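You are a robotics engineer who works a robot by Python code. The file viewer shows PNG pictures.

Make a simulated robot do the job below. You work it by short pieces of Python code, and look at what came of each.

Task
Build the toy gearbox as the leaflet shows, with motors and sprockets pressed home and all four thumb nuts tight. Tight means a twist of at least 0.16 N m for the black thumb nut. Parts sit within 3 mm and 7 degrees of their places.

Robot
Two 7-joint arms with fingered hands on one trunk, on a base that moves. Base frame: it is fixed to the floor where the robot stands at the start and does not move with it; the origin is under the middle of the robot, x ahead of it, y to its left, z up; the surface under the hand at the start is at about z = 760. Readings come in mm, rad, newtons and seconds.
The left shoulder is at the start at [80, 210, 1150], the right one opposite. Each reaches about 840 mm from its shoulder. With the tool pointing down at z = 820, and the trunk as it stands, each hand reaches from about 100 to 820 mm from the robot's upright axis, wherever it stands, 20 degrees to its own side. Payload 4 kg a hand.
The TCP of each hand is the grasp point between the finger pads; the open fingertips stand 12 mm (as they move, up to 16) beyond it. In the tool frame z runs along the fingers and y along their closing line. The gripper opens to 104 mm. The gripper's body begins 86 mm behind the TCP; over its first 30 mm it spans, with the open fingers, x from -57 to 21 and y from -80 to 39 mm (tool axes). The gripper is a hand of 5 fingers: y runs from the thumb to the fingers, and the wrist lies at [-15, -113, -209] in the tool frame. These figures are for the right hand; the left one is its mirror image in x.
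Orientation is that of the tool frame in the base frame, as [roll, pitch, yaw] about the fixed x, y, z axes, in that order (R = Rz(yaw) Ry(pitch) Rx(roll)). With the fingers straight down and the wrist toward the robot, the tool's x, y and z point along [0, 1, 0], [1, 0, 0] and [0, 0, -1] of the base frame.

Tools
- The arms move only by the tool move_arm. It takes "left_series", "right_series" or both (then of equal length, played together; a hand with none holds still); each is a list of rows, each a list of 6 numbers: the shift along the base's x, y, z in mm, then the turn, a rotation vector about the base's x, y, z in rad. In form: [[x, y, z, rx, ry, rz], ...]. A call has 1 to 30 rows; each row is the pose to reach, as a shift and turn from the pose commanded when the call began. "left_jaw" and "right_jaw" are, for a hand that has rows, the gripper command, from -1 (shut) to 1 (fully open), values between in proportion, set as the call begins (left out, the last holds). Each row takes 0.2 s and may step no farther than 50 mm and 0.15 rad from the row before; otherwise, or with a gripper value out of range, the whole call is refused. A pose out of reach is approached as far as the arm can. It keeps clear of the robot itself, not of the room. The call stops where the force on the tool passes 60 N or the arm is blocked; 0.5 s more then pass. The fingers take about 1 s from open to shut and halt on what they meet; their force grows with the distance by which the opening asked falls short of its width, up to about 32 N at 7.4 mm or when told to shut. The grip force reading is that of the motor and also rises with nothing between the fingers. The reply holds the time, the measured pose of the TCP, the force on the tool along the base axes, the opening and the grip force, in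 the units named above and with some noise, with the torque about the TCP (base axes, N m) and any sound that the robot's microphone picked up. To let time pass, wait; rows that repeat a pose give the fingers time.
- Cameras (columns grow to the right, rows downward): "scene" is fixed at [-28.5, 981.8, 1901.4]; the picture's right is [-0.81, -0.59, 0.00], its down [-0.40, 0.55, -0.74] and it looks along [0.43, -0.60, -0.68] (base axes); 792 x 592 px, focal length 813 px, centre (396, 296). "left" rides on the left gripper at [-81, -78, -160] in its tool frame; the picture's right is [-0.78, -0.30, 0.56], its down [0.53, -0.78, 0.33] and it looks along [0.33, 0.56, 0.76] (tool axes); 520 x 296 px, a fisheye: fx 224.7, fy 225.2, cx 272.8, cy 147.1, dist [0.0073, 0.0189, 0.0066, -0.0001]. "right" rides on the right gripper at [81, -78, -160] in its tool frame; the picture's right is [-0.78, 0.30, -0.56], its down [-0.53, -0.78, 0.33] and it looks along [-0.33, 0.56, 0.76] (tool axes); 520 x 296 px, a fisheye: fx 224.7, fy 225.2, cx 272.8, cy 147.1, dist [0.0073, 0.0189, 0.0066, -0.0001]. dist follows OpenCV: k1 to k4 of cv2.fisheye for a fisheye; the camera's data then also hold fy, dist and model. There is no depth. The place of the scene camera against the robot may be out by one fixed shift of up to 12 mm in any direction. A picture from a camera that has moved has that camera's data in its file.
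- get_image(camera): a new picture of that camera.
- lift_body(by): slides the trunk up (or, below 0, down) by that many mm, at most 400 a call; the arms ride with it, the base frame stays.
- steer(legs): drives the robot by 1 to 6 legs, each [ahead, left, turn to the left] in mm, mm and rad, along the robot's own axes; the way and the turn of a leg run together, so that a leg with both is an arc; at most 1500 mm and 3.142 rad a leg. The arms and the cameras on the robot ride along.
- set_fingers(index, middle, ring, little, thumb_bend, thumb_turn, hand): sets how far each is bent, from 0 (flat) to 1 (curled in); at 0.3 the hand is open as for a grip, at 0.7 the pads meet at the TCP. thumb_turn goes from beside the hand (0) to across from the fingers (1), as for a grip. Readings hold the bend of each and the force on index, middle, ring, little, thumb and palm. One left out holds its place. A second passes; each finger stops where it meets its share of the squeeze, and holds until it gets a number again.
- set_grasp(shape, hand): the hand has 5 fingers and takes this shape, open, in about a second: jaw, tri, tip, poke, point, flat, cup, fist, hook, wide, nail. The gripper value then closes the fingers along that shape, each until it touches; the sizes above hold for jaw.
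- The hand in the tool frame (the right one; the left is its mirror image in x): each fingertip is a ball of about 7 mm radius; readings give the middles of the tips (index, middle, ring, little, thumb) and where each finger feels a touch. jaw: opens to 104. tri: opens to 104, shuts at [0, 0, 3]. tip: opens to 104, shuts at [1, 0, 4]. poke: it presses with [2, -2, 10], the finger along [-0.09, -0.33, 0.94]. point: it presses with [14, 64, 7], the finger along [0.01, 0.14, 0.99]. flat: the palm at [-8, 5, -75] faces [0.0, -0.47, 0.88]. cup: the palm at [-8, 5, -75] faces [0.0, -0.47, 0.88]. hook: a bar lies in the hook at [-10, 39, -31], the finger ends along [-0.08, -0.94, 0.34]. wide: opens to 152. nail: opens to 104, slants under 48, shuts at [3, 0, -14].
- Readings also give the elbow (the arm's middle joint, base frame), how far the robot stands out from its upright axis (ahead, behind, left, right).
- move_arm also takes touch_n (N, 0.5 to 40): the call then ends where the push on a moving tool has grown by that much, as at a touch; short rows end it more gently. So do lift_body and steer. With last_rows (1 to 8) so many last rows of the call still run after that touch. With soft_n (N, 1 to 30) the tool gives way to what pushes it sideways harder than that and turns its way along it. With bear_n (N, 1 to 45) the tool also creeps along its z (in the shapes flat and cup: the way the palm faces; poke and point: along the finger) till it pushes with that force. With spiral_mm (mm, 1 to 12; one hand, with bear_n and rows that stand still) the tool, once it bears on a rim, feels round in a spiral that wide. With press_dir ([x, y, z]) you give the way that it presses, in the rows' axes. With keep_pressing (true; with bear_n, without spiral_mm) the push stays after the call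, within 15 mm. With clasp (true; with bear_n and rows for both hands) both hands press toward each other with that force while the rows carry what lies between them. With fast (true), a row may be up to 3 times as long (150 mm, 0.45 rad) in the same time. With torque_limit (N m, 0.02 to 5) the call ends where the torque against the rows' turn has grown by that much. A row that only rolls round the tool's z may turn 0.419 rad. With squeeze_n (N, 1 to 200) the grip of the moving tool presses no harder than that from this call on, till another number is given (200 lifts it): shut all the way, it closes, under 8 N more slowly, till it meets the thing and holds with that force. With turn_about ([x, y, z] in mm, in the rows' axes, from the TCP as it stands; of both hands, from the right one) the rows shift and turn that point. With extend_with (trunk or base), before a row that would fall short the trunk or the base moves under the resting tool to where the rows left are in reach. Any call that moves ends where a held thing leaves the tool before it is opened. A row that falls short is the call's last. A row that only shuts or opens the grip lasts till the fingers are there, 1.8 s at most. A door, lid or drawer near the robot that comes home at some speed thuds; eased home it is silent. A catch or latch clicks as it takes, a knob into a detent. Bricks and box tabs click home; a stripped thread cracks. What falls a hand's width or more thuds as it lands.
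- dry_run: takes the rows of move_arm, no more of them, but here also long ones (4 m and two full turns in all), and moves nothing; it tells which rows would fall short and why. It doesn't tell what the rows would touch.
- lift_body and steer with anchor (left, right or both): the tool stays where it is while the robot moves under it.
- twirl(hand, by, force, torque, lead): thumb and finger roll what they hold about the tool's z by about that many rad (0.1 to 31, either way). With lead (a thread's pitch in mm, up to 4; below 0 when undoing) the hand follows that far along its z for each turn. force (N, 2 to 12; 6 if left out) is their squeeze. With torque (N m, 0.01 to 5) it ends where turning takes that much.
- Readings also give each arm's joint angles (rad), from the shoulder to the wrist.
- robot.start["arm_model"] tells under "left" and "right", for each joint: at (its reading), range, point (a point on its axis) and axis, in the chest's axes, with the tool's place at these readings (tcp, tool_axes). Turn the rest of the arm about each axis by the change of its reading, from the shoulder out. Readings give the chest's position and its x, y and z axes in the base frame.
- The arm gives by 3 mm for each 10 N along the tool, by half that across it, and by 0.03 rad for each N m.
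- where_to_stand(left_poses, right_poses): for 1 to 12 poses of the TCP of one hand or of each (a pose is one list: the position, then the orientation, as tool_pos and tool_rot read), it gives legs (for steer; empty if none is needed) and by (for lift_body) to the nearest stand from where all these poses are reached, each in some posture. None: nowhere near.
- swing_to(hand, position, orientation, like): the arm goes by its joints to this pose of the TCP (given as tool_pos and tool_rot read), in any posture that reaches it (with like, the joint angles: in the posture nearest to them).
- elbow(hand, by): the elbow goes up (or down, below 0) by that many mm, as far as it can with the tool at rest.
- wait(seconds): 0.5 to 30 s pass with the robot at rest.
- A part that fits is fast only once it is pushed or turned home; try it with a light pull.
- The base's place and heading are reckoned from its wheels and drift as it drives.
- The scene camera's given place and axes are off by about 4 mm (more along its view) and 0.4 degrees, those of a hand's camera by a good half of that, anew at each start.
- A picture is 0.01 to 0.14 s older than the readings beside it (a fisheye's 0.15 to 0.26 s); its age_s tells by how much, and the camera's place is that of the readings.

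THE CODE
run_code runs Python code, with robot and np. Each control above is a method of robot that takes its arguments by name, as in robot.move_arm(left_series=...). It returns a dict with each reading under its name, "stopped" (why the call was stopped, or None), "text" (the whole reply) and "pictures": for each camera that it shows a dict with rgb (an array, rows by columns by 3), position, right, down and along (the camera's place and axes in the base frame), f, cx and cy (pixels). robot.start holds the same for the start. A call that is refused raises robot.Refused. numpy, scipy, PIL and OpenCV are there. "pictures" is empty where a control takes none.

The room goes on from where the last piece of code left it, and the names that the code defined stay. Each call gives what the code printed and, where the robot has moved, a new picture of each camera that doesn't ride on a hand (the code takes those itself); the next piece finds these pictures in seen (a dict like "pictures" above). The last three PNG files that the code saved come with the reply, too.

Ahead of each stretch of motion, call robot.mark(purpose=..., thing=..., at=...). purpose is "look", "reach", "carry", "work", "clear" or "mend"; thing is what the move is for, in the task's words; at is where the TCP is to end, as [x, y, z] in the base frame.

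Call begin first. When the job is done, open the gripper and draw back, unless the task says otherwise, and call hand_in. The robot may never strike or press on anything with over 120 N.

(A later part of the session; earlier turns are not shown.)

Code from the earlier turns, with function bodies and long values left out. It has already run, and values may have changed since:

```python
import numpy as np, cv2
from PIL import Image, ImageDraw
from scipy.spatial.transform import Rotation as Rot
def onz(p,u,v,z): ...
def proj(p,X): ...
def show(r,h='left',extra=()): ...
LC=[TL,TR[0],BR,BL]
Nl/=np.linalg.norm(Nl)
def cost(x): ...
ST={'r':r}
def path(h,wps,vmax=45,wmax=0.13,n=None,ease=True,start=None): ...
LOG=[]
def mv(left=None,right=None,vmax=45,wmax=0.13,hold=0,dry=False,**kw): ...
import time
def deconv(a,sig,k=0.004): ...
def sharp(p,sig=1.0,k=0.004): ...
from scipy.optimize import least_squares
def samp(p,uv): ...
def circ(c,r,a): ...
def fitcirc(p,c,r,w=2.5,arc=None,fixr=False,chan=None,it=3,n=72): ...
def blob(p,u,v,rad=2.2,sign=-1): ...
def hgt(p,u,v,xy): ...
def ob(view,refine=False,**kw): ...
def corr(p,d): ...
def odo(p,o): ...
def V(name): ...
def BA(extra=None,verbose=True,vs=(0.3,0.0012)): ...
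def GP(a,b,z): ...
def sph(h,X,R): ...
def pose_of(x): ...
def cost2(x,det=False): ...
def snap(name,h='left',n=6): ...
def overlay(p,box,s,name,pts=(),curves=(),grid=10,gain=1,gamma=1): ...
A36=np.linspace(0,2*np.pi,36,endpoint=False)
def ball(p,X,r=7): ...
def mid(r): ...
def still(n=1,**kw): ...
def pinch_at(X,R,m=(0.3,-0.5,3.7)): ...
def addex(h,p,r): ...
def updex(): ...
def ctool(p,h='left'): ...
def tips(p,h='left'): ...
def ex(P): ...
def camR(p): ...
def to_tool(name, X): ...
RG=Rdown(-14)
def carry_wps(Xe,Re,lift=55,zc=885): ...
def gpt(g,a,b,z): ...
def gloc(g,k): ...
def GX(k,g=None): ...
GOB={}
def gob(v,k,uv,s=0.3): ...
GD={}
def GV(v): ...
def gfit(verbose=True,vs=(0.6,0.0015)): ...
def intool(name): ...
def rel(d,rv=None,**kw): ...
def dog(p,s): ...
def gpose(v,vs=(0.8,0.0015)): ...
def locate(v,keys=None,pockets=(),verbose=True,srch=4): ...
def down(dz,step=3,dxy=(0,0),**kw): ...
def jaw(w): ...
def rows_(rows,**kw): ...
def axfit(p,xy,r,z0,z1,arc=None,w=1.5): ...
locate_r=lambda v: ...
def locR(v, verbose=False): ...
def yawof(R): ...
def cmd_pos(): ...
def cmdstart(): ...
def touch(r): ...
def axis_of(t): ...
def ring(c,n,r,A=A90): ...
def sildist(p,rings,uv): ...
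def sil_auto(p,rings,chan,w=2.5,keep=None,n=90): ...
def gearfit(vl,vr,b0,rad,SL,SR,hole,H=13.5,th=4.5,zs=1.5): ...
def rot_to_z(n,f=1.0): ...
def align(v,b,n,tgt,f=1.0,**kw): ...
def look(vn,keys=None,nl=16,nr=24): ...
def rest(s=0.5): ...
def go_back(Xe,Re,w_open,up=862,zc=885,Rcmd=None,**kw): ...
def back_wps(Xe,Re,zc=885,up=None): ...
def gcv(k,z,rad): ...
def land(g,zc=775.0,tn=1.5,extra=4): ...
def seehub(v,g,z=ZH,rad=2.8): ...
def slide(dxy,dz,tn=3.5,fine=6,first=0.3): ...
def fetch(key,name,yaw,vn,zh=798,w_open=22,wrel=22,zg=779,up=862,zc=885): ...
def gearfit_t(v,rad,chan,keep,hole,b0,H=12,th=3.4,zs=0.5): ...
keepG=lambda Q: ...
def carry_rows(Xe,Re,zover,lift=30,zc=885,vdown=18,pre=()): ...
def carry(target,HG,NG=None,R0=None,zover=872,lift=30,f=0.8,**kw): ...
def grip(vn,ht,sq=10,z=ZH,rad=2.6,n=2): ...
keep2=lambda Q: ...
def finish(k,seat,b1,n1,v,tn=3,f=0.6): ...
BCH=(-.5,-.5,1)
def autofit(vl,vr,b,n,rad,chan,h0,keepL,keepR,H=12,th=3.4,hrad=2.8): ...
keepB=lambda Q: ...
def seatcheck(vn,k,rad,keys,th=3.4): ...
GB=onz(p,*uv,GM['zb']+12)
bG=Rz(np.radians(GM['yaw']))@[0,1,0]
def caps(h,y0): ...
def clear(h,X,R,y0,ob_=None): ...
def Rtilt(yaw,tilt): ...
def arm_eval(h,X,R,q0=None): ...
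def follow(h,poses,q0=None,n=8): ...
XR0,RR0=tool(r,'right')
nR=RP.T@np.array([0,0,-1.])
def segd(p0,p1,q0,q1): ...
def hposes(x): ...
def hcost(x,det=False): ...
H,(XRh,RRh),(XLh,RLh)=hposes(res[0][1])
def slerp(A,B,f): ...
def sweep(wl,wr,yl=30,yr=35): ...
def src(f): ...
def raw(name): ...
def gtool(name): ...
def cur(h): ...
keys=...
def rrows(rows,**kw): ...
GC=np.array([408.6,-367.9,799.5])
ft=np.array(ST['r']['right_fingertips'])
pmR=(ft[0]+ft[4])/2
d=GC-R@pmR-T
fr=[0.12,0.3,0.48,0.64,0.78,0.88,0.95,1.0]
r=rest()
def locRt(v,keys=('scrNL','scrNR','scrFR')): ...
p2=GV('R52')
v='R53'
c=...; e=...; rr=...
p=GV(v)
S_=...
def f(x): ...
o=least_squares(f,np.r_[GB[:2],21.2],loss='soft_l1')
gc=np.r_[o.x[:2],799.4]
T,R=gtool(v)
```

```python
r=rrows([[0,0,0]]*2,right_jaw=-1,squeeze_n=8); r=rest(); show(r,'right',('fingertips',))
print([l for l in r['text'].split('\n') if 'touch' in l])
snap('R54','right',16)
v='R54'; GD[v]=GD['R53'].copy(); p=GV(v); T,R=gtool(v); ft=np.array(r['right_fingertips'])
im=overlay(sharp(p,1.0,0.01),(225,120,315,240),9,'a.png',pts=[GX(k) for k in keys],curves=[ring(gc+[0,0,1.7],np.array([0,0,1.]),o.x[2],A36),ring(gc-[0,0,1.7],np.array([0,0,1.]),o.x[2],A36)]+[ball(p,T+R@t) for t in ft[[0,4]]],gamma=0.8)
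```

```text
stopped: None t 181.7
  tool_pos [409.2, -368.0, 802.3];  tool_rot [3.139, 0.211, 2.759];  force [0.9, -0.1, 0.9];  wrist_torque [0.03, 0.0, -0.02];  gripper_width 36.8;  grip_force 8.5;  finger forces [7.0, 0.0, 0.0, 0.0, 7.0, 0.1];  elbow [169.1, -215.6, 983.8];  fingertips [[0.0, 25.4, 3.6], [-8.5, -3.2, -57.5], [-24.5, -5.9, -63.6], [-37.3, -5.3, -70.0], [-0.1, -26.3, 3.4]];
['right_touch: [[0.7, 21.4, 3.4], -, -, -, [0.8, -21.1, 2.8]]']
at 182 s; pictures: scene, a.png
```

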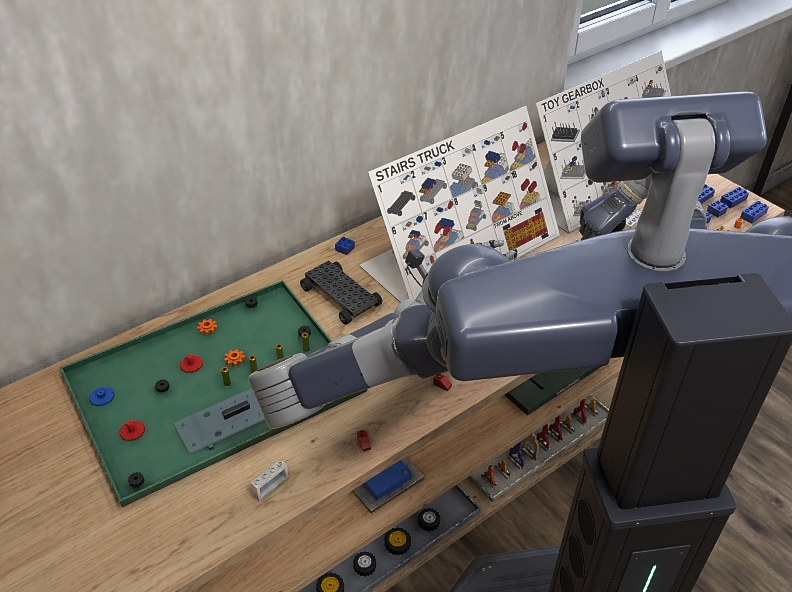

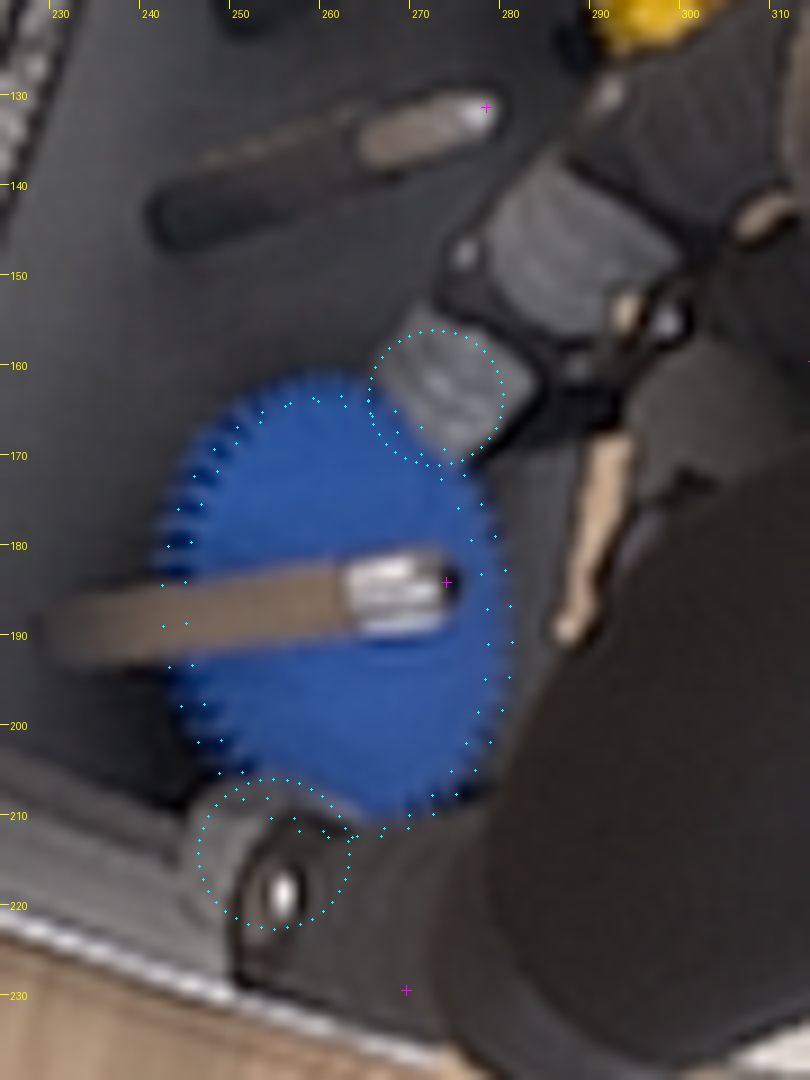

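```python
X0,R0=cur('right'); hR=np.array([0.8,0.15,3.3])
XRh=H-RRh@hR
w=[(X0+[0,0,25],R0),(X0+[0,0,55],R0),(X0+[0,8,85],slerp(R0,RRh,0.1)),((X0+XRh)/2+[-5,0,50],slerp(R0,RRh,0.55)),(XRh,RRh)]
rows=path('right',w,vmax=38,wmax=0.12); k=int(np.argmax(rows[:,2]>52))
rows=np.vstack([[[0,0,z,0,0,0] for z in (4,12,24,38,52)],rows[k+ (rows[k,2]<62):]])
print((X0+rows[:,:3]).round(), len(rows))
A_,ra=caps('left',35); Xl,Rl=cur('left'); A_=Xl+A_@Rl.T; mn=[]
for b_ in rows:
    Xg,Rg=X0+b_[:3],Rot.from_rotvec(b_[3:]).as_matrix()@R0; B_,rb=caps('right',26); B_=Xg+B_@Rg.T
    mn.append([(np.linalg.norm(A_[:,None]-B_[None],axis=2)-ra[:,None]-rb[None]).min(),clear('right',Xg,Rg,26),(B_[:,2]-rb-760).min(),((B_-LC[3])@Nl-rb)[B_[:,2]<1090].min()])
print(np.array(mn).round())
print(robot.dry_run(right_series=rows.tolist())['text'][:100])
```

```text
[[ 410. -369.  807.]
 [ 410. -369.  815.]
 [ 410. -369.  827.]
 [ 410. -369.  841.]
 [ 410. -369.  855.]
 [ 410. -363.  885.]
 [ 411. -352.  897.]
 [ 412. -337.  906.]
 [ 414. -318.  913.]
 [ 417. -297.  918.]
 [ 420. -276.  923.]
 [ 423. -256.  929.]
 [ 426. -237.  934.]
 [ 430. -218.  939.]
 [ 434. -198.  943.]
 [ 438. -178.  947.]
 [ 442. -164.  949.]
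 [ 443. -158.  950.]] 18
[[224.   9.  36. 105.]
 [221.   9.  44. 109.]
 [217.   9.  56. 114.]
 [213.   9.  70. 121.]
 [210.  16.  84. 128.]
 [204.  36. 110. 145.]
 [198.  42. 120. 154.]
 [189.  50. 126. 161.]
 [177.  57. 131. 167.]
 [159.  60. 134. 172.]
 [141.  63. 137. 177.]
 [125.  66. 140. 181.]
 [110.  69. 144. 185.]
 [ 96.  68. 144. 189.]
 [ 83.  70. 124. 192.]
 [ 71.  73. 104. 195.]
 [ 64.  67.  89. 196.]
 [ 62.  65.  83. 197.]]
every row is in reach
right fingertips at the last pose, as now bent (base frame): [[452.0, -153.0,
at 182 s; pictures: scene
```

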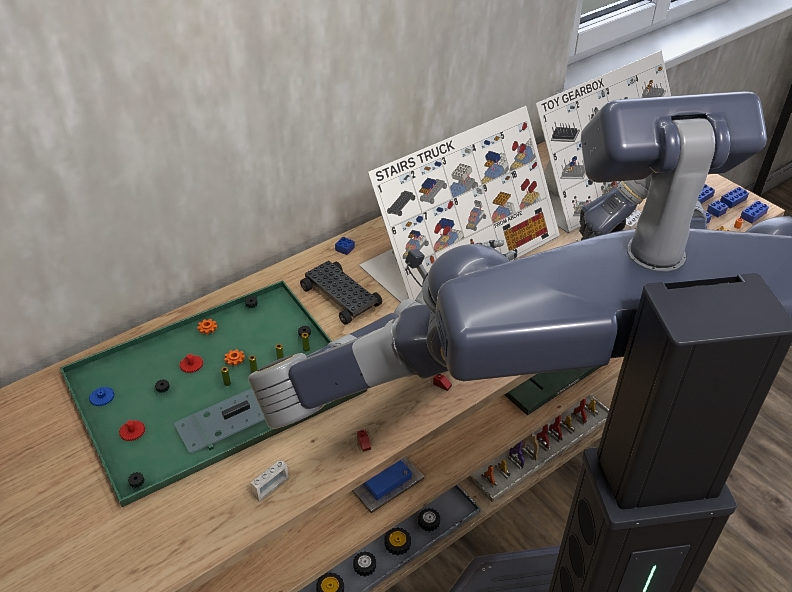

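```python
robot.mark(purpose='mend',thing='fallen blue gear',at=[443,-158,950])
r=rrows(rows); r=rest(); show(r,'right',('fingertips',))
print([l for l in r['text'].split('\n') if 'touch' in l])
snap('R55','right',16); snap('L55','left',16)
pr,pl=raw('R55'),raw('L55')
TR,RR=ctool(R55,'right'); b=TR+RR@hR; n=RR@nR
cv=[ring(b-1.7*n,n,21.4,A36),ring(b+1.7*n,n,21.4,A36),ring(b+10.3*n,n,6.5,A36)]
u,v_=np.round(proj(pl,b)).astype(int)
im1=overlay(pl,(u-55,v_-50,u+55,v_+50),7,None,curves=cv,gamma=0.8)
u,v_=np.round(proj(pr,b)).astype(int)
im2=overlay(sharp(pr,1.0,0.01),(u-55,v_-50,u+55,v_+50),7,None,curves=cv,gamma=0.8)
im=Image.new('RGB',(1540,700)); im.paste(im1,(0,0)); im.paste(im2,(770,0)); im.save('a.png')
```

```text
stopped: None t 186.2
  tool_pos [439.9, -157.7, 949.6];  tool_rot [1.871, -0.124, 2.249];  force [0.9, -0.7, -0.2];  wrist_torque [0.0, -0.01, -0.01];  gripper_width 36.1;  grip_force 8.1;  finger forces [7.1, 0.0, 0.0, 0.0, 7.2, 0.0];  elbow [100.7, -62.4, 860.5];  fingertips [[0.0, 25.4, 3.6], [-7.9, -1.5, -58.5], [-24.7, -4.4, -65.8], [-37.1, -6.2, -70.9], [-0.1, -26.3, 3.4]];
['right_touch: [[1.2, 20.4, 3.4], -, -, -, [1.3, -21.0, 3.2]]']
at 186 s; pictures: scene, a.png
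```

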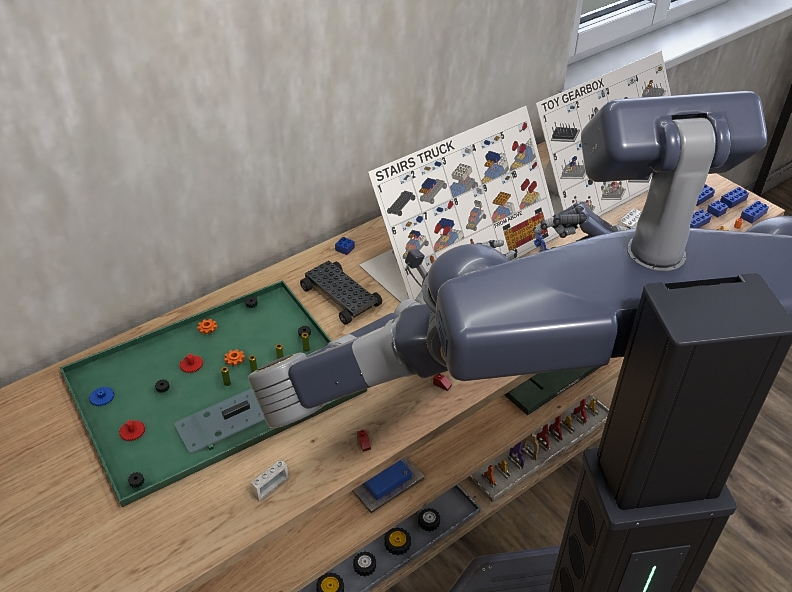

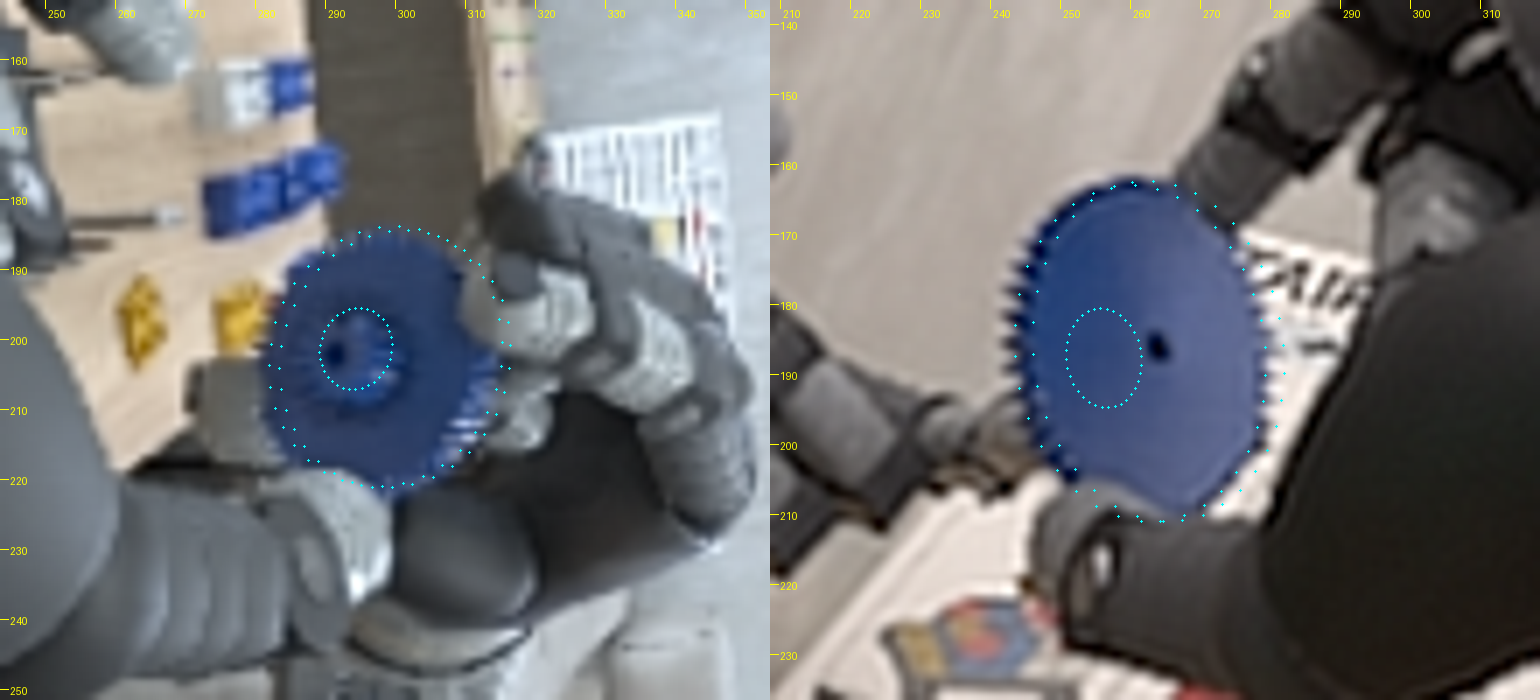

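```python
def silfit(views,b,n,rad,chan,holes=(),keeps=None,th=3.4,free=(),it=3,prior=(3,0.15),w0=3.5,off=None):
    # b: middle of the disc, n: hub direction; holes: (view index, height over b, uv); off: sd of a shift between the first and other views
    b0,n0=b.copy(),n.copy(); e1=np.cross(n0,[0.1,0.2,1.0] if abs(n0[2])<0.9 else [1,0,0]); e1/=np.linalg.norm(e1); e2=np.cross(n0,e1); x=np.zeros(9)
    def st(x,i):
        n=n0+(x[3]*e1+x[4]*e2)/100; n/=np.linalg.norm(n); return b0+x[:3]+(x[6:9] if (i and off) else 0),n
    def rg(x,i):
        b,n=st(x,i); return [ring(b-th/2*n,n,rad+x[5]),ring(b+th/2*n,n,rad+x[5])]
    for k in range(it):
        S=[sil_auto(p,rg(x,i),chan,keep=keeps[i] if keeps else None,w=w0 if k==0 else 2.5) for i,p in enumerate(views)]
        def f(x):
            o=[sildist(p,rg(x,i),S[i])/0.35*min(1,(14/len(S[i]))**.5) for i,p in enumerate(views)]
            for i,h,uv in holes:
                b,n=st(x,i); o.append((proj(views[i],b+h*n)-uv)/0.25)
            o+= [x[:3]/prior[0],x[3:5]/100/prior[1],[x[5]/0.25],x[6:9]/(off or 1)]
            return np.concatenate(o)
        o=least_squares(f,x,loss='soft_l1',diff_step=None,x_scale=1); x=o.x
    sd=np.sqrt(np.diag(np.linalg.inv(o.jac.T@o.jac))); print('silfit',x.round(2),'sd',sd.round(2),'cost',round(o.cost,1))
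    return [st(x,i) for i in range(len(views))],S,rad+x[5]
def silshow(views,sts,S,rad,name='a.png',half=42,s=9,th=3.4,extra=None,hub=10.3):
    ims=[]
    for i,p in enumerate(views):
        b,n=sts[i]; u,v_=np.round(proj(p,b)).astype(int); o=np.array([u-half,v_-half])
        im=overlay(p,(o[0],o[1],u+half,v_+half),s,None,curves=[ring(b-th/2*n,n,rad,A36),ring(b+th/2*n,n,rad,A36)]+(extra[i] if extra else []),pts=[b+hub*n,b-th/2*n],gamma=0.8); d=ImageDraw.Draw(im)
        for uv in S[i]: x,y=(uv-o+.5)*s; d.ellipse([x-2,y-2,x+2,y+2],fill=(255,255,0))
        ims.append(im)
    im=Image.new('RGB',(sum(i.width for i in ims),ims[0].height)); x=0
    for i in ims: im.paste(i,(x,0)); x+=i.width
    im.save(name)
print(BCH)
prs=sharp(pr,1.0,0.01)
hl=np.array(blob(pl,291.6,202.2,2.2)); hr=np.array(blob(prs,264,186,2.6)); print(hl,hr)
kR=lambda Q:(Q[:,1]<204)&~((Q[:,0]>265)&(Q[:,1]<171))|((Q[:,0]>266)&(Q[:,1]>200))
kL=lambda Q:~((Q[:,0]>307)&(Q[:,1]<203))&~((Q[:,1]>215)&(Q[:,0]<300))
sts,S,rd=silfit([pl,prs],b,n,21.3,BCH,holes=[(0,10.3,hl),(1,-1.7,hr)],keeps=[kL,kR],off=1.5)
print(sts); TL,RL=ctool(L55); print('in left',RL.T@(sts[0][0]-TL),RL.T@sts[0][1],'in right',RR.T@(sts[1][0]-TR),RR.T@sts[1][1])
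silshow([pl,prs],sts,S,rd)
```

```text
(-0.5, -0.5, 1)
[291.448 202.195] [263.893 186.243]
silfit [ 1.02  3.53 -1.59 -6.34  3.34  0.28  0.71 -1.94  1.7 ] sd [0.81 1.57 0.42 1.34 1.41 0.14 1.52 1.56 0.44] cost 12.4
[(array([ 444.065, -151.388,  947.435]), array([ 0.517,  0.803, -0.297])), (array([ 444.779, -153.324,  949.132]), array([ 0.517,  0.803, -0.297]))]
in left [15.667  2.638 69.578] [ 0.066 -0.045 -0.997] in right [0.97  0.937 5.516] [ 0.26  -0.047  0.964]
at 186 s; pictures: a.png
```

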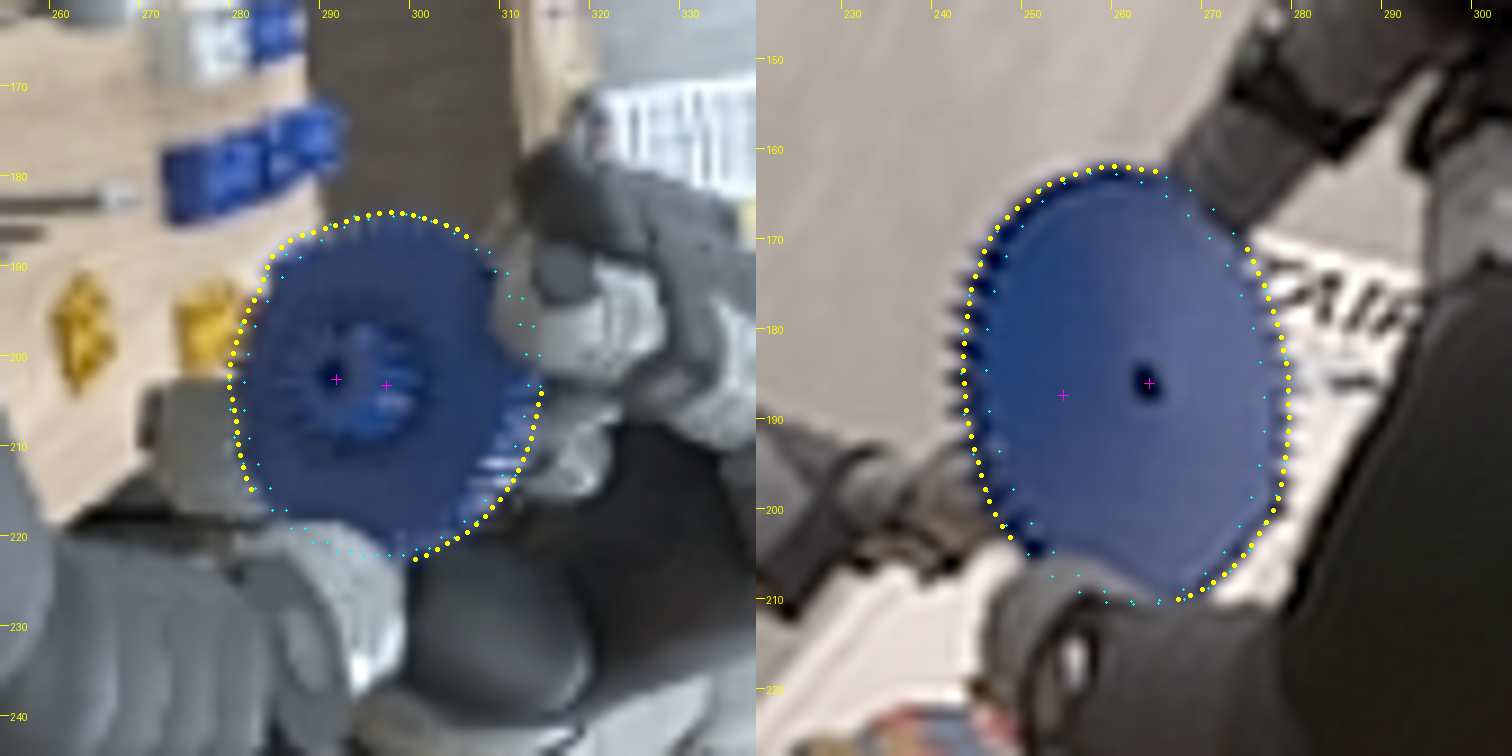

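```python
nG=RR@np.array([0.245,-0.02,0.97]); nG/=np.linalg.norm(nG)
bG=None if False else bG
bR=TR+RR@np.array([1.5,-0.3,3.4]); 
# the left picture fixes two directions
dl=sts[0][0]-pl['position']; dl/=np.linalg.norm(dl); bL=pl['position']+dl*((bR-pl['position'])@dl); print(bR,bL)
z0=RL[:,2]; ax=np.cross(z0,-nG); Q=Rot.from_rotvec(ax/np.linalg.norm(ax)*np.arcsin(np.linalg.norm(ax))).as_matrix(); RLt=Q@RL
ftl=np.array(ST['r']['left_fingertips']); pmL=(ftl[0]+ftl[4])/2; XLt=bL-RLt@pmL
print('closing axes angle',np.degrees(np.arccos(abs(RLt[:,1]@RR[:,1]))), pmL)
w=[(XLt+nG*30,RLt),(XLt+nG*12,RLt),(XLt,RLt)]
rows=path('left',w,vmax=14,start=(TL,RL)); B_,rb=caps('right',26); B_=TR+B_@RR.T; A0,ra=caps('left',35)
for b_ in rows:
    A_=TL+b_[:3]+A0@(Rot.from_rotvec(b_[3:]).as_matrix()@RL).T; print(round((np.linalg.norm(A_[:,None]-B_[None],axis=2)-ra[:,None]-rb[None]).min()),end=' ')
robot.mark(purpose='mend',thing='fallen blue gear',at=[round(float(x)) for x in XLt])
r=rows_(rows,touch_n=2); r=rest(); show(r,'left',('fingertips',)); show(r,'right'); print([l for l in r['text'].split('\n') if 'touch' in l])
snap('R56','right',16); snap('L56','left',16)
pr,pl=raw('R56'),raw('L56'); prs=sharp(pr,1.0,0.01); TR,RR=ctool(R56,'right'); TL,RL=ctool(L56)
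b=TR+RR@np.array([1.5,-0.3,3.4]); n=nG
cv=[ring(b-1.7*n,n,21.4,A36),ring(b+1.7*n,n,21.4,A36)]; tl=tips(L56)[[0,4]]; tr=tips(R56,'right')[[0,4]]
u,v_=np.round(proj(pl,b)).astype(int)
im1=overlay(pl,(u-55,v_-50,u+55,v_+50),7,None,curves=cv+[ball(pl,t) for t in list(tl)+list(tr)],gamma=0.8)
u,v_=np.round(proj(pr,b)).astype(int)
im2=overlay(prs,(u-55,v_-50,u+55,v_+50),7,None,curves=cv+[ball(pr,t) for t in list(tl)+list(tr)],gamma=0.8)
im=Image.new('RGB',(1540,700)); im.paste(im1,(0,0)); im.paste(im2,(770,0)); im.save('a.png')
```

```text
[ 442.547 -154.36   948.654] [ 442.714 -153.965  946.773]
closing axes angle 79.36005150112913 [ 0.3  -0.75  3.55]
58 49 40 31 25 23 22 stopped: None t 190.2
  tool_pos [444.8, -153.9, 945.5];  tool_rot [-0.912, 1.094, -3.137];  force [-0.4, -0.4, -0.2];  wrist_torque [0.01, 0.0, 0.01];  gripper_width 55.6;  grip_force 0.0;  finger forces [0.0, 0.0, 0.1, 0.1, 0.1, 0.1];  elbow [480.1, 381.0, 896.7];  fingertips [[0.3, 34.4, 4.7], [9.1, -4.4, -46.7], [24.8, -7.2, -56.3], [36.1, -9.6, -62.3], [0.3, -35.9, 2.4]];
stopped: None t 190.2
  tool_pos [439.7, -158.0, 949.6];  tool_rot [1.871, -0.124, 2.249];  force [-0.4, -0.6, 0.0];  wrist_torque [-0.01, 0.0, -0.03];  gripper_width 36.2;  grip_force 7.9;  finger forces [7.2, 0.0, 0.0, 0.0, 7.4, 0.1];  elbow [100.7, -62.4, 860.5];
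['right_touch: [[1.7, 20.5, 3.7], -, -, -, [0.9, -21.3, 3.3]]']
at 190 s; pictures: scene, a.png
```

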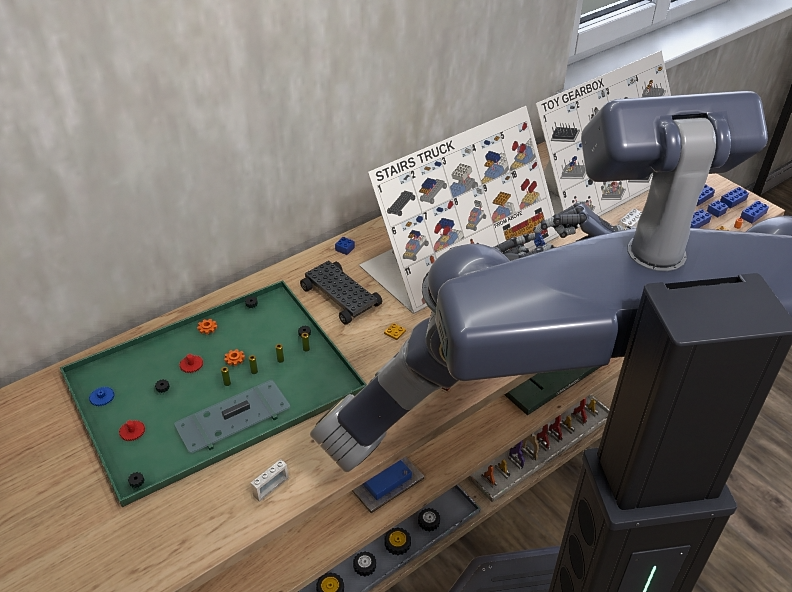

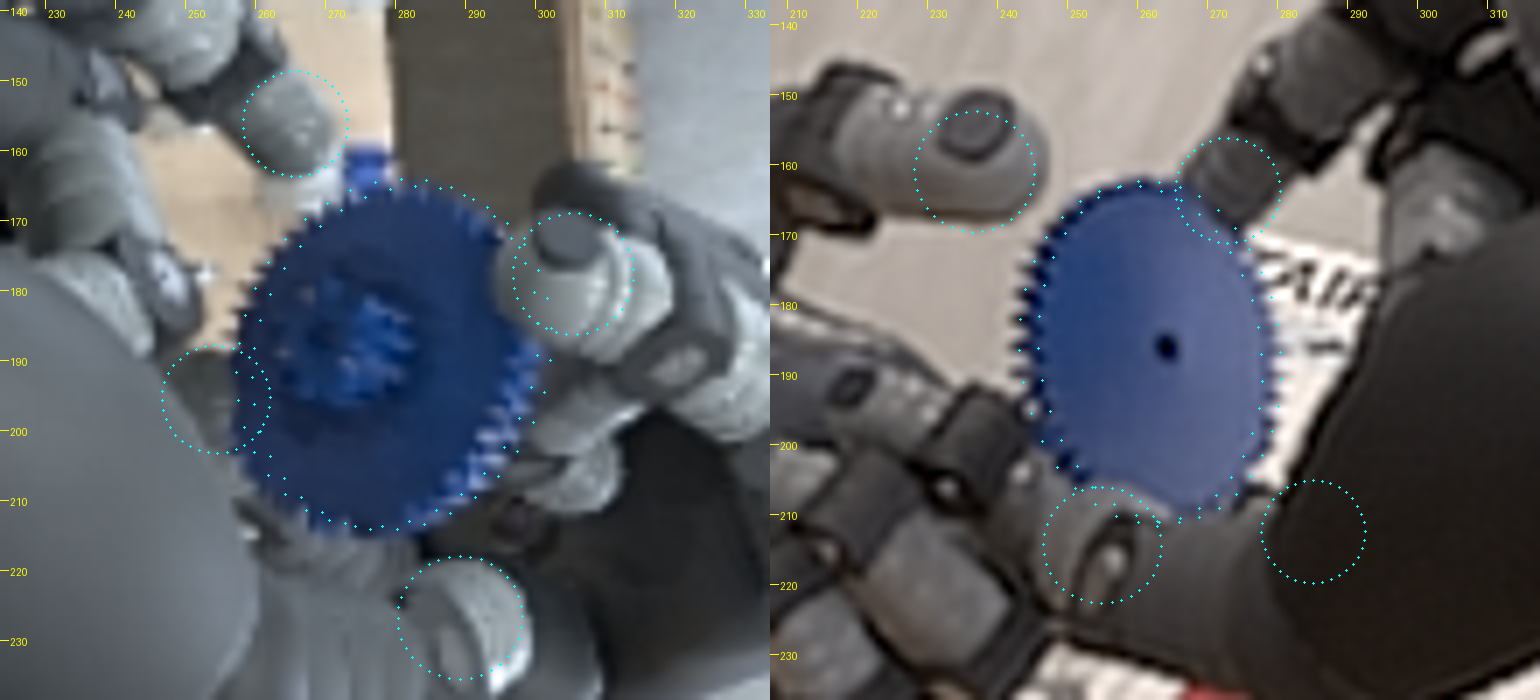

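```python
hr=np.array(blob(prs,264,186,2.6)); hl=np.array([270.3,186.3])
kL=lambda Q:~((Q[:,0]>293)&(Q[:,1]<190))&~((Q[:,0]>270)&(Q[:,0]<281)&(Q[:,1]<168))
# right view alone, depth from the touch readings
s2,S2,rd2=silfit([prs],b,n,21.5,BCH,holes=[(0,-1.7,hr)],keeps=[kR],prior=(0.6,0.1)); print('in right',RR.T@(s2[0][0]-TR),RR.T@s2[0][1])
s1,S1,rd1=silfit([pl],s2[0][0],s2[0][1],21.5,BCH,holes=[],keeps=[kL],prior=(1.5,0.04)); print('in left',RL.T@(s1[0][0]-TL),RL.T@s1[0][1], 'from right',RL.T@(s2[0][0]-TL),RL.T@s2[0][1])
silshow([pl,prs],[s1[0],s2[0]],[S1[0],S2[0]],rd1)
```

```text
silfit [ 0.03  0.04  0.27 -3.6   1.62 -0.09  0.    0.    0.  ] sd [0.57 0.18 0.15 1.32 1.62 0.16 1.   1.   1.  ] cost 4.2
in right [ 1.543 -0.033  3.37 ] [ 0.275 -0.044  0.96 ]
silfit [-0.28  1.06 -1.23  4.2   2.82  0.12  0.    0.    0.  ] sd [0.59 1.5  0.45 2.78 1.81 0.21 1.   1.   1.  ] cost 2.2
in left [-0.551 -2.227  2.812] [ 0.033  0.018 -0.999] from right [-1.764 -1.834  3.845] [ 0.024 -0.032 -0.999]
at 190 s; pictures: a.png
```

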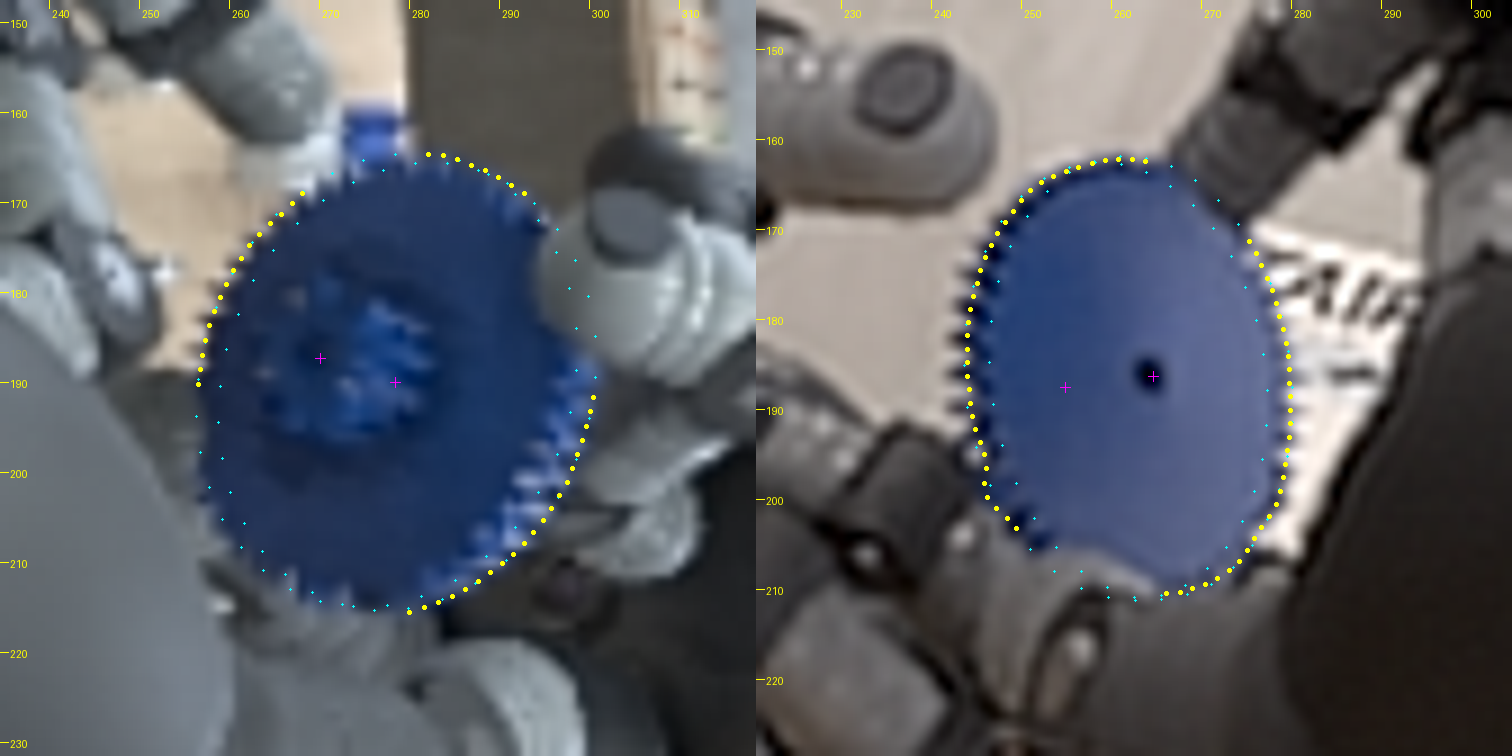

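```python
d=RL@np.array([-0.55,-1.5,-0.3]); r=rows_([d,d]); 
r=still(2,left_jaw=-1,squeeze_n=8); r=rest(); show(r,'left',('fingertips',)); show(r,'right',('fingertips',)); print([l for l in r['text'].split('\n') if 'touch' in l])
snap('R57','right',12); snap('L57','left',12)
pr,pl=raw('R57'),raw('L57'); prs=sharp(pr,1.0,0.01); TR,RR=ctool(R57,'right'); TL,RL=ctool(L57)
tl=tips(L57)[[0,4]]; tr=tips(R57,'right')[[0,4]]
im1=overlay(pl,(225,138,335,238),7,None,curves=[ball(pl,t) for t in list(tl)],gamma=0.8)
im2=overlay(prs,(207,138,317,238),7,None,curves=[ball(pr,t) for t in list(tr)],gamma=0.8)
im=Image.new('RGB',(1540,700)); im.paste(im1,(0,0)); im.paste(im2,(770,0)); im.save('a.png')
```

```text
stopped: None t 192.9
  tool_pos [442.4, -153.3, 946.8];  tool_rot [-0.912, 1.094, -3.137];  force [1.2, -0.1, 0.3];  wrist_torque [-0.01, -0.02, 0.01];  gripper_width 35.4;  grip_force 8.1;  finger forces [8.2, 0.0, 0.0, 0.0, 6.8, 0.0];  elbow [478.7, 384.2, 896.9];  fingertips [[-0.3, 24.8, 4.9], [7.9, -3.8, -54.8], [25.0, -6.7, -62.6], [35.7, -7.9, -68.0], [-0.5, -26.8, 2.6]];
stopped: None t 192.9
  tool_pos [439.5, -157.8, 949.7];  tool_rot [1.871, -0.124, 2.249];  force [-1.0, 1.2, 0.1];  wrist_torque [-0.02, -0.01, 0.02];  gripper_width 35.5;  grip_force 8.2;  finger forces [7.3, 0.0, 0.0, 0.0, 7.1, 0.0];  elbow [100.7, -62.4, 860.5];  fingertips [[0.0, 25.4, 3.6], [-7.9, -1.5, -58.5], [-24.7, -4.4, -65.8], [-37.1, -6.2, -70.9], [-0.1, -26.3, 3.4]];
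['left_touch: [[0.7, 20.9, 4.6], -, -, -, [-1.0, -21.7, 3.4]]', 'right_touch: [[0.6, 21.9, 4.1], -, -, -, [1.0, -20.8, 2.9]]']
at 193 s; pictures: scene, a.png
```

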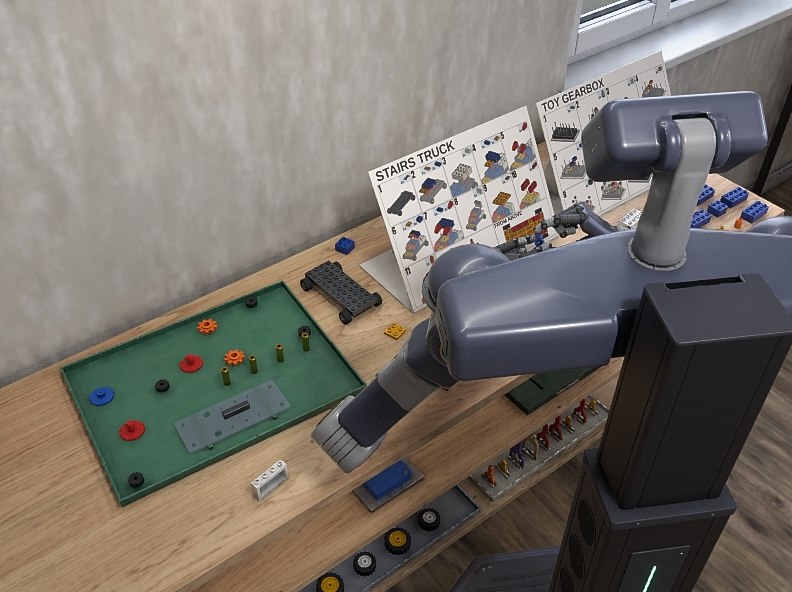

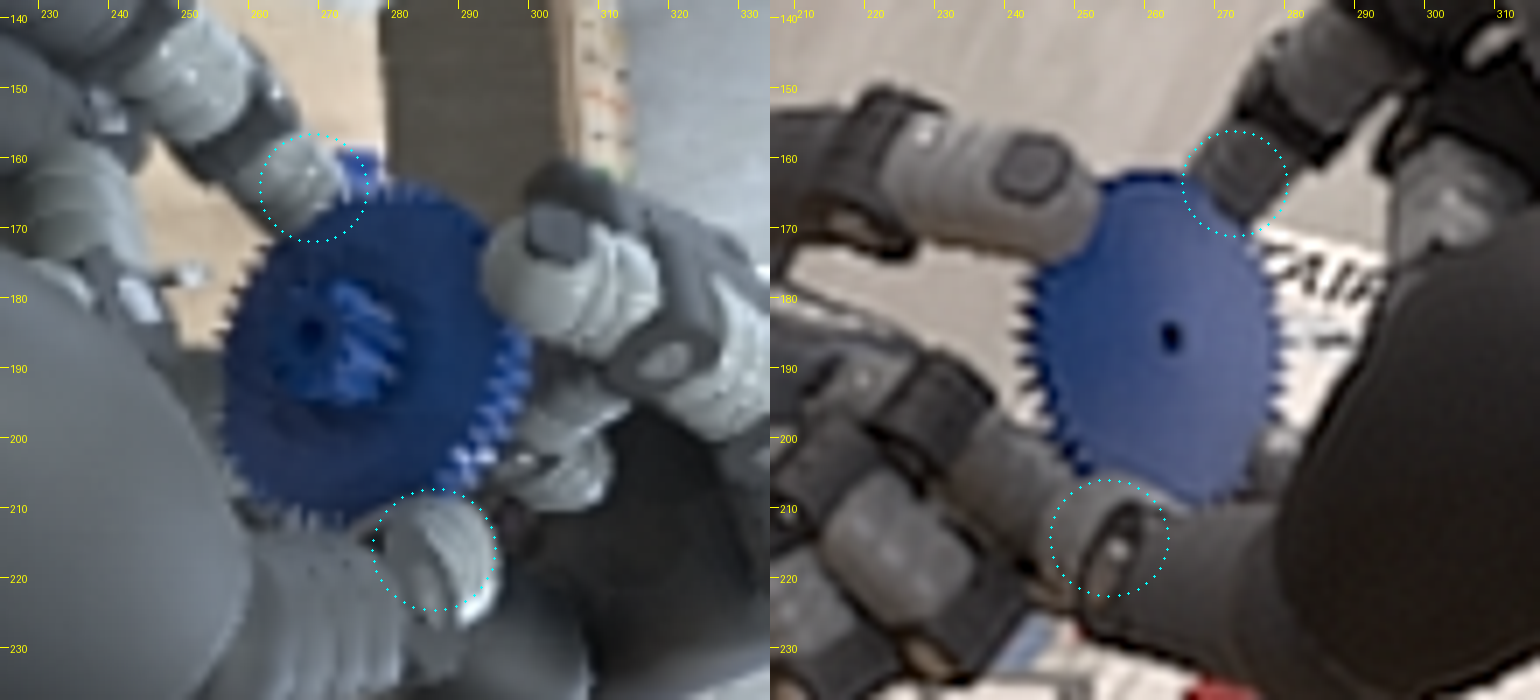

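```python
r=rrows([[0,0,0]]*2,right_jaw=jaw(60)); show(r,'left',('fingertips',)); show(r,'right'); print([l for l in r['text'].split('\n') if 'touch' in l])
time.sleep(0.2)
snap('R58','right',12); snap('L58','left',12)
pr,pl=raw('R58'),raw('L58'); prs=sharp(pr,1.0,0.01); TR,RR=ctool(R58,'right'); TL,RL=ctool(L58)
tt=np.array(eval(touch(r)[0].split(':')[1].replace('-,','').replace(' - ',''))); print(tt)
b=TL+RL@tt.mean(0); n=RL@np.array([0.03,0.0,-1.0])
kL=lambda Q:(np.hypot(Q[:,0]-268,Q[:,1]-165)>11)&(np.hypot(Q[:,0]-287,Q[:,1]-216)>12)&~((Q[:,0]>270)&(Q[:,0]<281)&(Q[:,1]<168))
hl=np.array(blob(pl,269,184.8,2.6)); hr=np.array(blob(prs,264,185.5,2.6))
kR2=lambda Q:(np.hypot(Q[:,0]-246,Q[:,1]-167)>11)&(np.hypot(Q[:,0]-281,Q[:,1]-204)>8)
sts,S,rd=silfit([pl,prs],b,n,21.5,BCH,holes=[(0,10.3,hl),(1,-1.7,hr)],keeps=[kL,kR2],prior=(0.6,0.1),off=2)
print('in left',RL.T@(sts[0][0]-TL),RL.T@sts[0][1])
silshow([pl,prs],sts,S,rd)
```

```text
stopped: None t 194.6
  tool_pos [442.3, -153.2, 946.9];  tool_rot [-0.912, 1.094, -3.137];  force [-0.4, 0.1, -0.6];  wrist_torque [-0.03, 0.03, 0.03];  gripper_width 35.3;  grip_force 7.7;  finger forces [7.8, 0.1, 0.1, 0.0, 7.6, 0.0];  elbow [478.7, 384.2, 896.9];  fingertips [[-0.3, 24.8, 4.9], [7.5, -2.7, -59.2], [24.8, -5.4, -64.3], [36.3, -6.1, -70.0], [-0.5, -26.8, 2.6]];
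  >> right joints allow a turn about the tool's z of: [3.84, -1.92]
stopped: None t 194.6
  tool_pos [439.7, -158.0, 949.7];  tool_rot [1.871, -0.124, 2.249];  force [0.6, -1.2, 0.2];  wrist_torque [-0.01, -0.03, 0.0];  gripper_width 62.1;  grip_force 0.1;  finger forces [0.0, 0.1, 0.0, 0.0, 0.0, 0.0];  elbow [97.5, -63.2, 860.5];
  >> right joints allow a turn about the tool's z of: [3.84, -1.92]
['left_touch: [[-0.4, 20.1, 3.6], -, -, -, [-0.2, -21.5, 3.1]]']
[[ -0.4  20.1   3.6]
 [ -0.2 -21.5   3.1]]
silfit [-0.05  0.25 -0.07 -1.42 -0.41  0.08  1.74 -1.21  0.38] sd [0.25 0.57 0.19 1.22 1.33 0.16 1.59 0.73 0.29] cost 12.6
in left [-0.213 -0.86   3.162] [ 0.032 -0.015 -0.999]
at 195 s; pictures: scene, a.png
```

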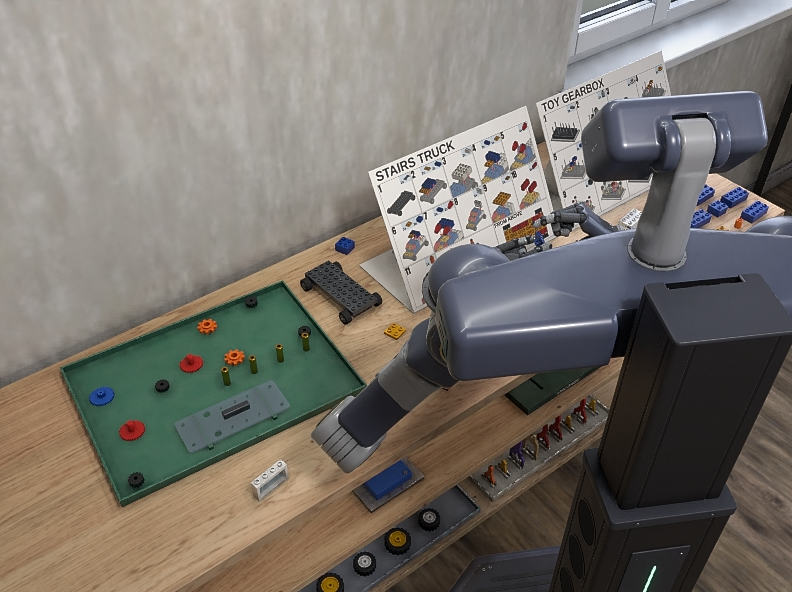

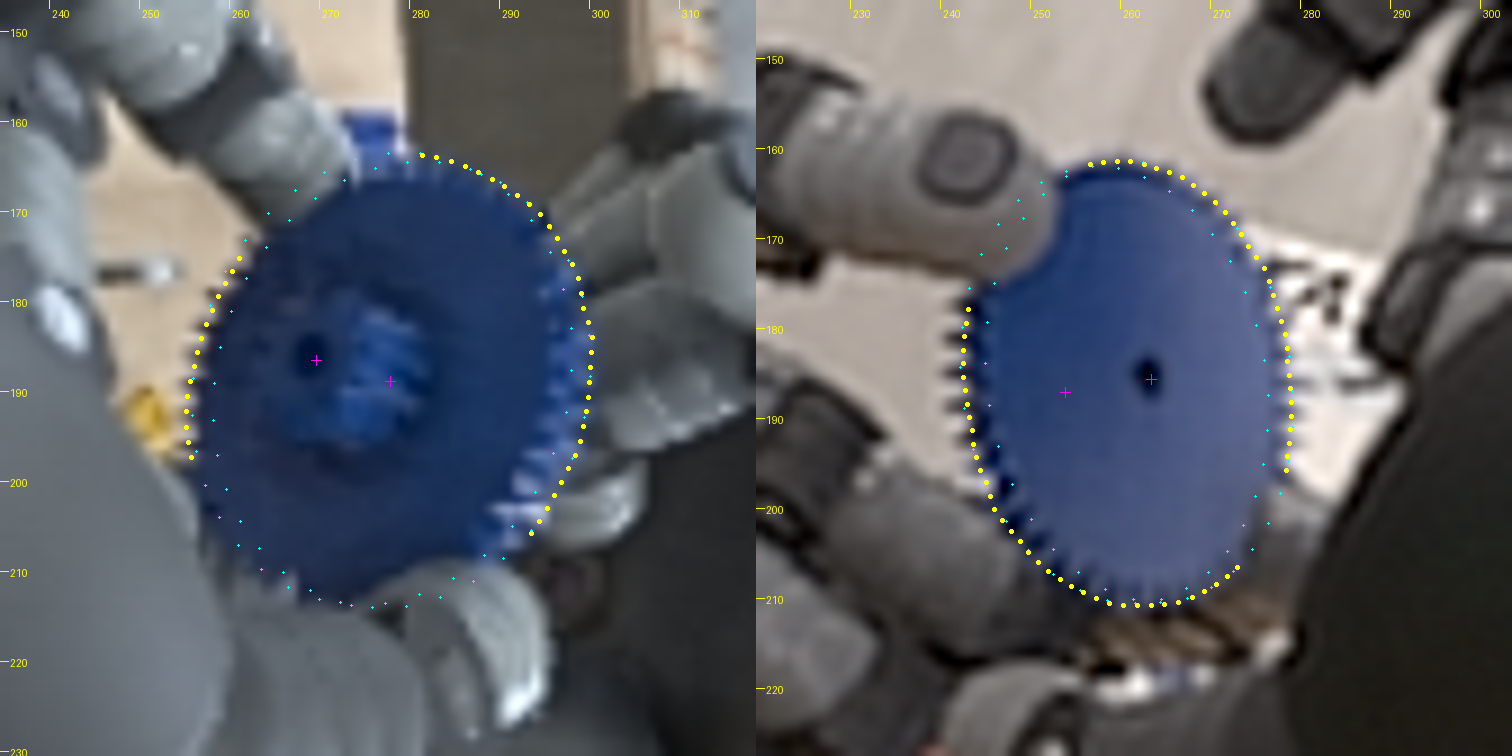

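```python
HG=np.array([-0.25,-0.85,4.86]); NG=np.array([0.03,-0.015,-1.0]); NG/=np.linalg.norm(NG)
Re=rot_to_z(RG@NG,0.9)@RG; tgt=GX('pinbF')+[0,0,5]; Xe=tgt-Re@HG
XL0,RL0=cur('left'); XRc,RRc=cur('right'); nG=RL0@NG
wr=[(XRc-nG*25,RRc),(XRc-nG*70+[0,0,-5],slerp(RRc,RR0,0.12)),(np.array([310,-315,905]),slerp(RRc,RR0,0.6)),(np.array([235.9,-381.0,829.5]),RR0)]
wl=[(np.array([447,-215,925]),slerp(RL0,Re,0.5)),(Xe+[0,8,45],slerp(RL0,Re,0.95)),(Xe+[0,0,18],Re),(Xe,Re)]
rr_=path('right',wr,vmax=42,start=(XRc,RRc)); rl=path('left',wl,vmax=40,wmax=0.125,start=(XL0,RL0))
rl=np.vstack([np.zeros((3,6)),rl]); N=max(len(rl),len(rr_)); rr_=np.vstack([rr_]+[rr_[-1:]]*(N-len(rr_))); rl=np.vstack([rl]+[rl[-1:]]*(N-len(rl)))
A0,ra=caps('right',38); B0,rb=caps('left',26)
for a_,b_ in zip(rl,rr_):
    L=(XL0+a_[:3],Rot.from_rotvec(a_[3:]).as_matrix()@RL0); Rg=(XRc+b_[:3],Rot.from_rotvec(b_[3:]).as_matrix()@RRc)
    A=Rg[0]+A0@Rg[1].T; B_=L[0]+B0@L[1].T; P=np.vstack([A,B_]); rr=np.r_[ra,rb]
    print(L[0].round(),Rg[0].round(),np.round([(np.linalg.norm(A[:,None]-B_[None],axis=2)-ra[:,None]-rb[None]).min(),clear('left',*L,26),clear('right',*Rg,38),(P[:,2]-rr-760).min(),((P-LC[3])@Nl-rr)[P[:,2]<1090].min()]))
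print(robot.dry_run(left_series=rl.tolist(),right_series=rr_.tolist())['text'][:300])
```

```text
[ 443. -150.  947.] [ 429. -176.  957.] [ 28.  97.  71.  92. 145.]
[ 443. -150.  947.] [ 413. -202.  964.] [ 51.  97.  81.  98. 145.]
[ 443. -150.  947.] [ 399. -222.  965.] [ 73.  97.  88.  98. 145.]
[ 443. -154.  946.] [ 382. -242.  960.] [ 91.  97.  93. 107. 146.]
[ 444. -160.  944.] [ 365. -261.  950.] [107.  96.  93. 117. 147.]
[ 444. -167.  942.] [ 348. -278.  937.] [124.  91.  94. 126. 146.]
[ 445. -175.  939.] [ 331. -295.  923.] [140.  86.  96. 125. 144.]
[ 446. -183.  936.] [ 315. -311.  909.] [156.  81. 102. 112. 141.]
[ 446. -192.  933.] [ 298. -326.  895.] [174.  76.  91. 101. 139.]
[ 447. -201.  930.] [ 283. -341.  881.] [191.  72.  86.  88. 137.]
[ 447. -211.  926.] [ 267. -355.  865.] [209.  68.  90.  74. 135.]
[ 447. -221.  923.] [ 251. -368.  848.] [227.  66. 102.  59. 133.]
[ 447. -233.  920.] [ 240. -377.  835.] [230.  65. 114.  47. 130.]
[ 448. -246.  917.] [ 236. -381.  830.] [223.  67. 120.  42. 128.]
[ 448. -260.  914.] [ 236. -381.  830.] [213.  64. 120.  42. 125.]
[ 448. -274.  909.] [ 236. -381.  830.] [198.  61. 120.  42. 121.]
[ 448. -288.  903.] [ 236. -381.  830.] [183.  56. 120.  42. 117.]
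[ 448. -300.  895.] [ 236. -381.  830.] [167.  52. 120.  42. 112.]
[ 448. -311.  881.] [ 236. -381.  830.] [147.  40. 120.  42. 104.]
[ 448. -315.  856.] [ 236. -381.  830.] [129.  20. 120.  42.  91.]
[ 448. -315.  845.] [ 236. -381.  830.] [124.  14. 120.  42.  85.]
every row is in reach
left fingertips at the last pose, as now bent (base frame): [[473.0, -323.0, 840.0], [448.0, -310.0, 903.0], [450.0, -293.0, 910.0], [452.0, -281.0, 916.0], [423.0, -310.0, 842.0]]
right fingertips at the last pose, as now bent (base frame): [[257.0, -409.0, 843.0], [204.0, -37
at 195 s; pictures: scene
```

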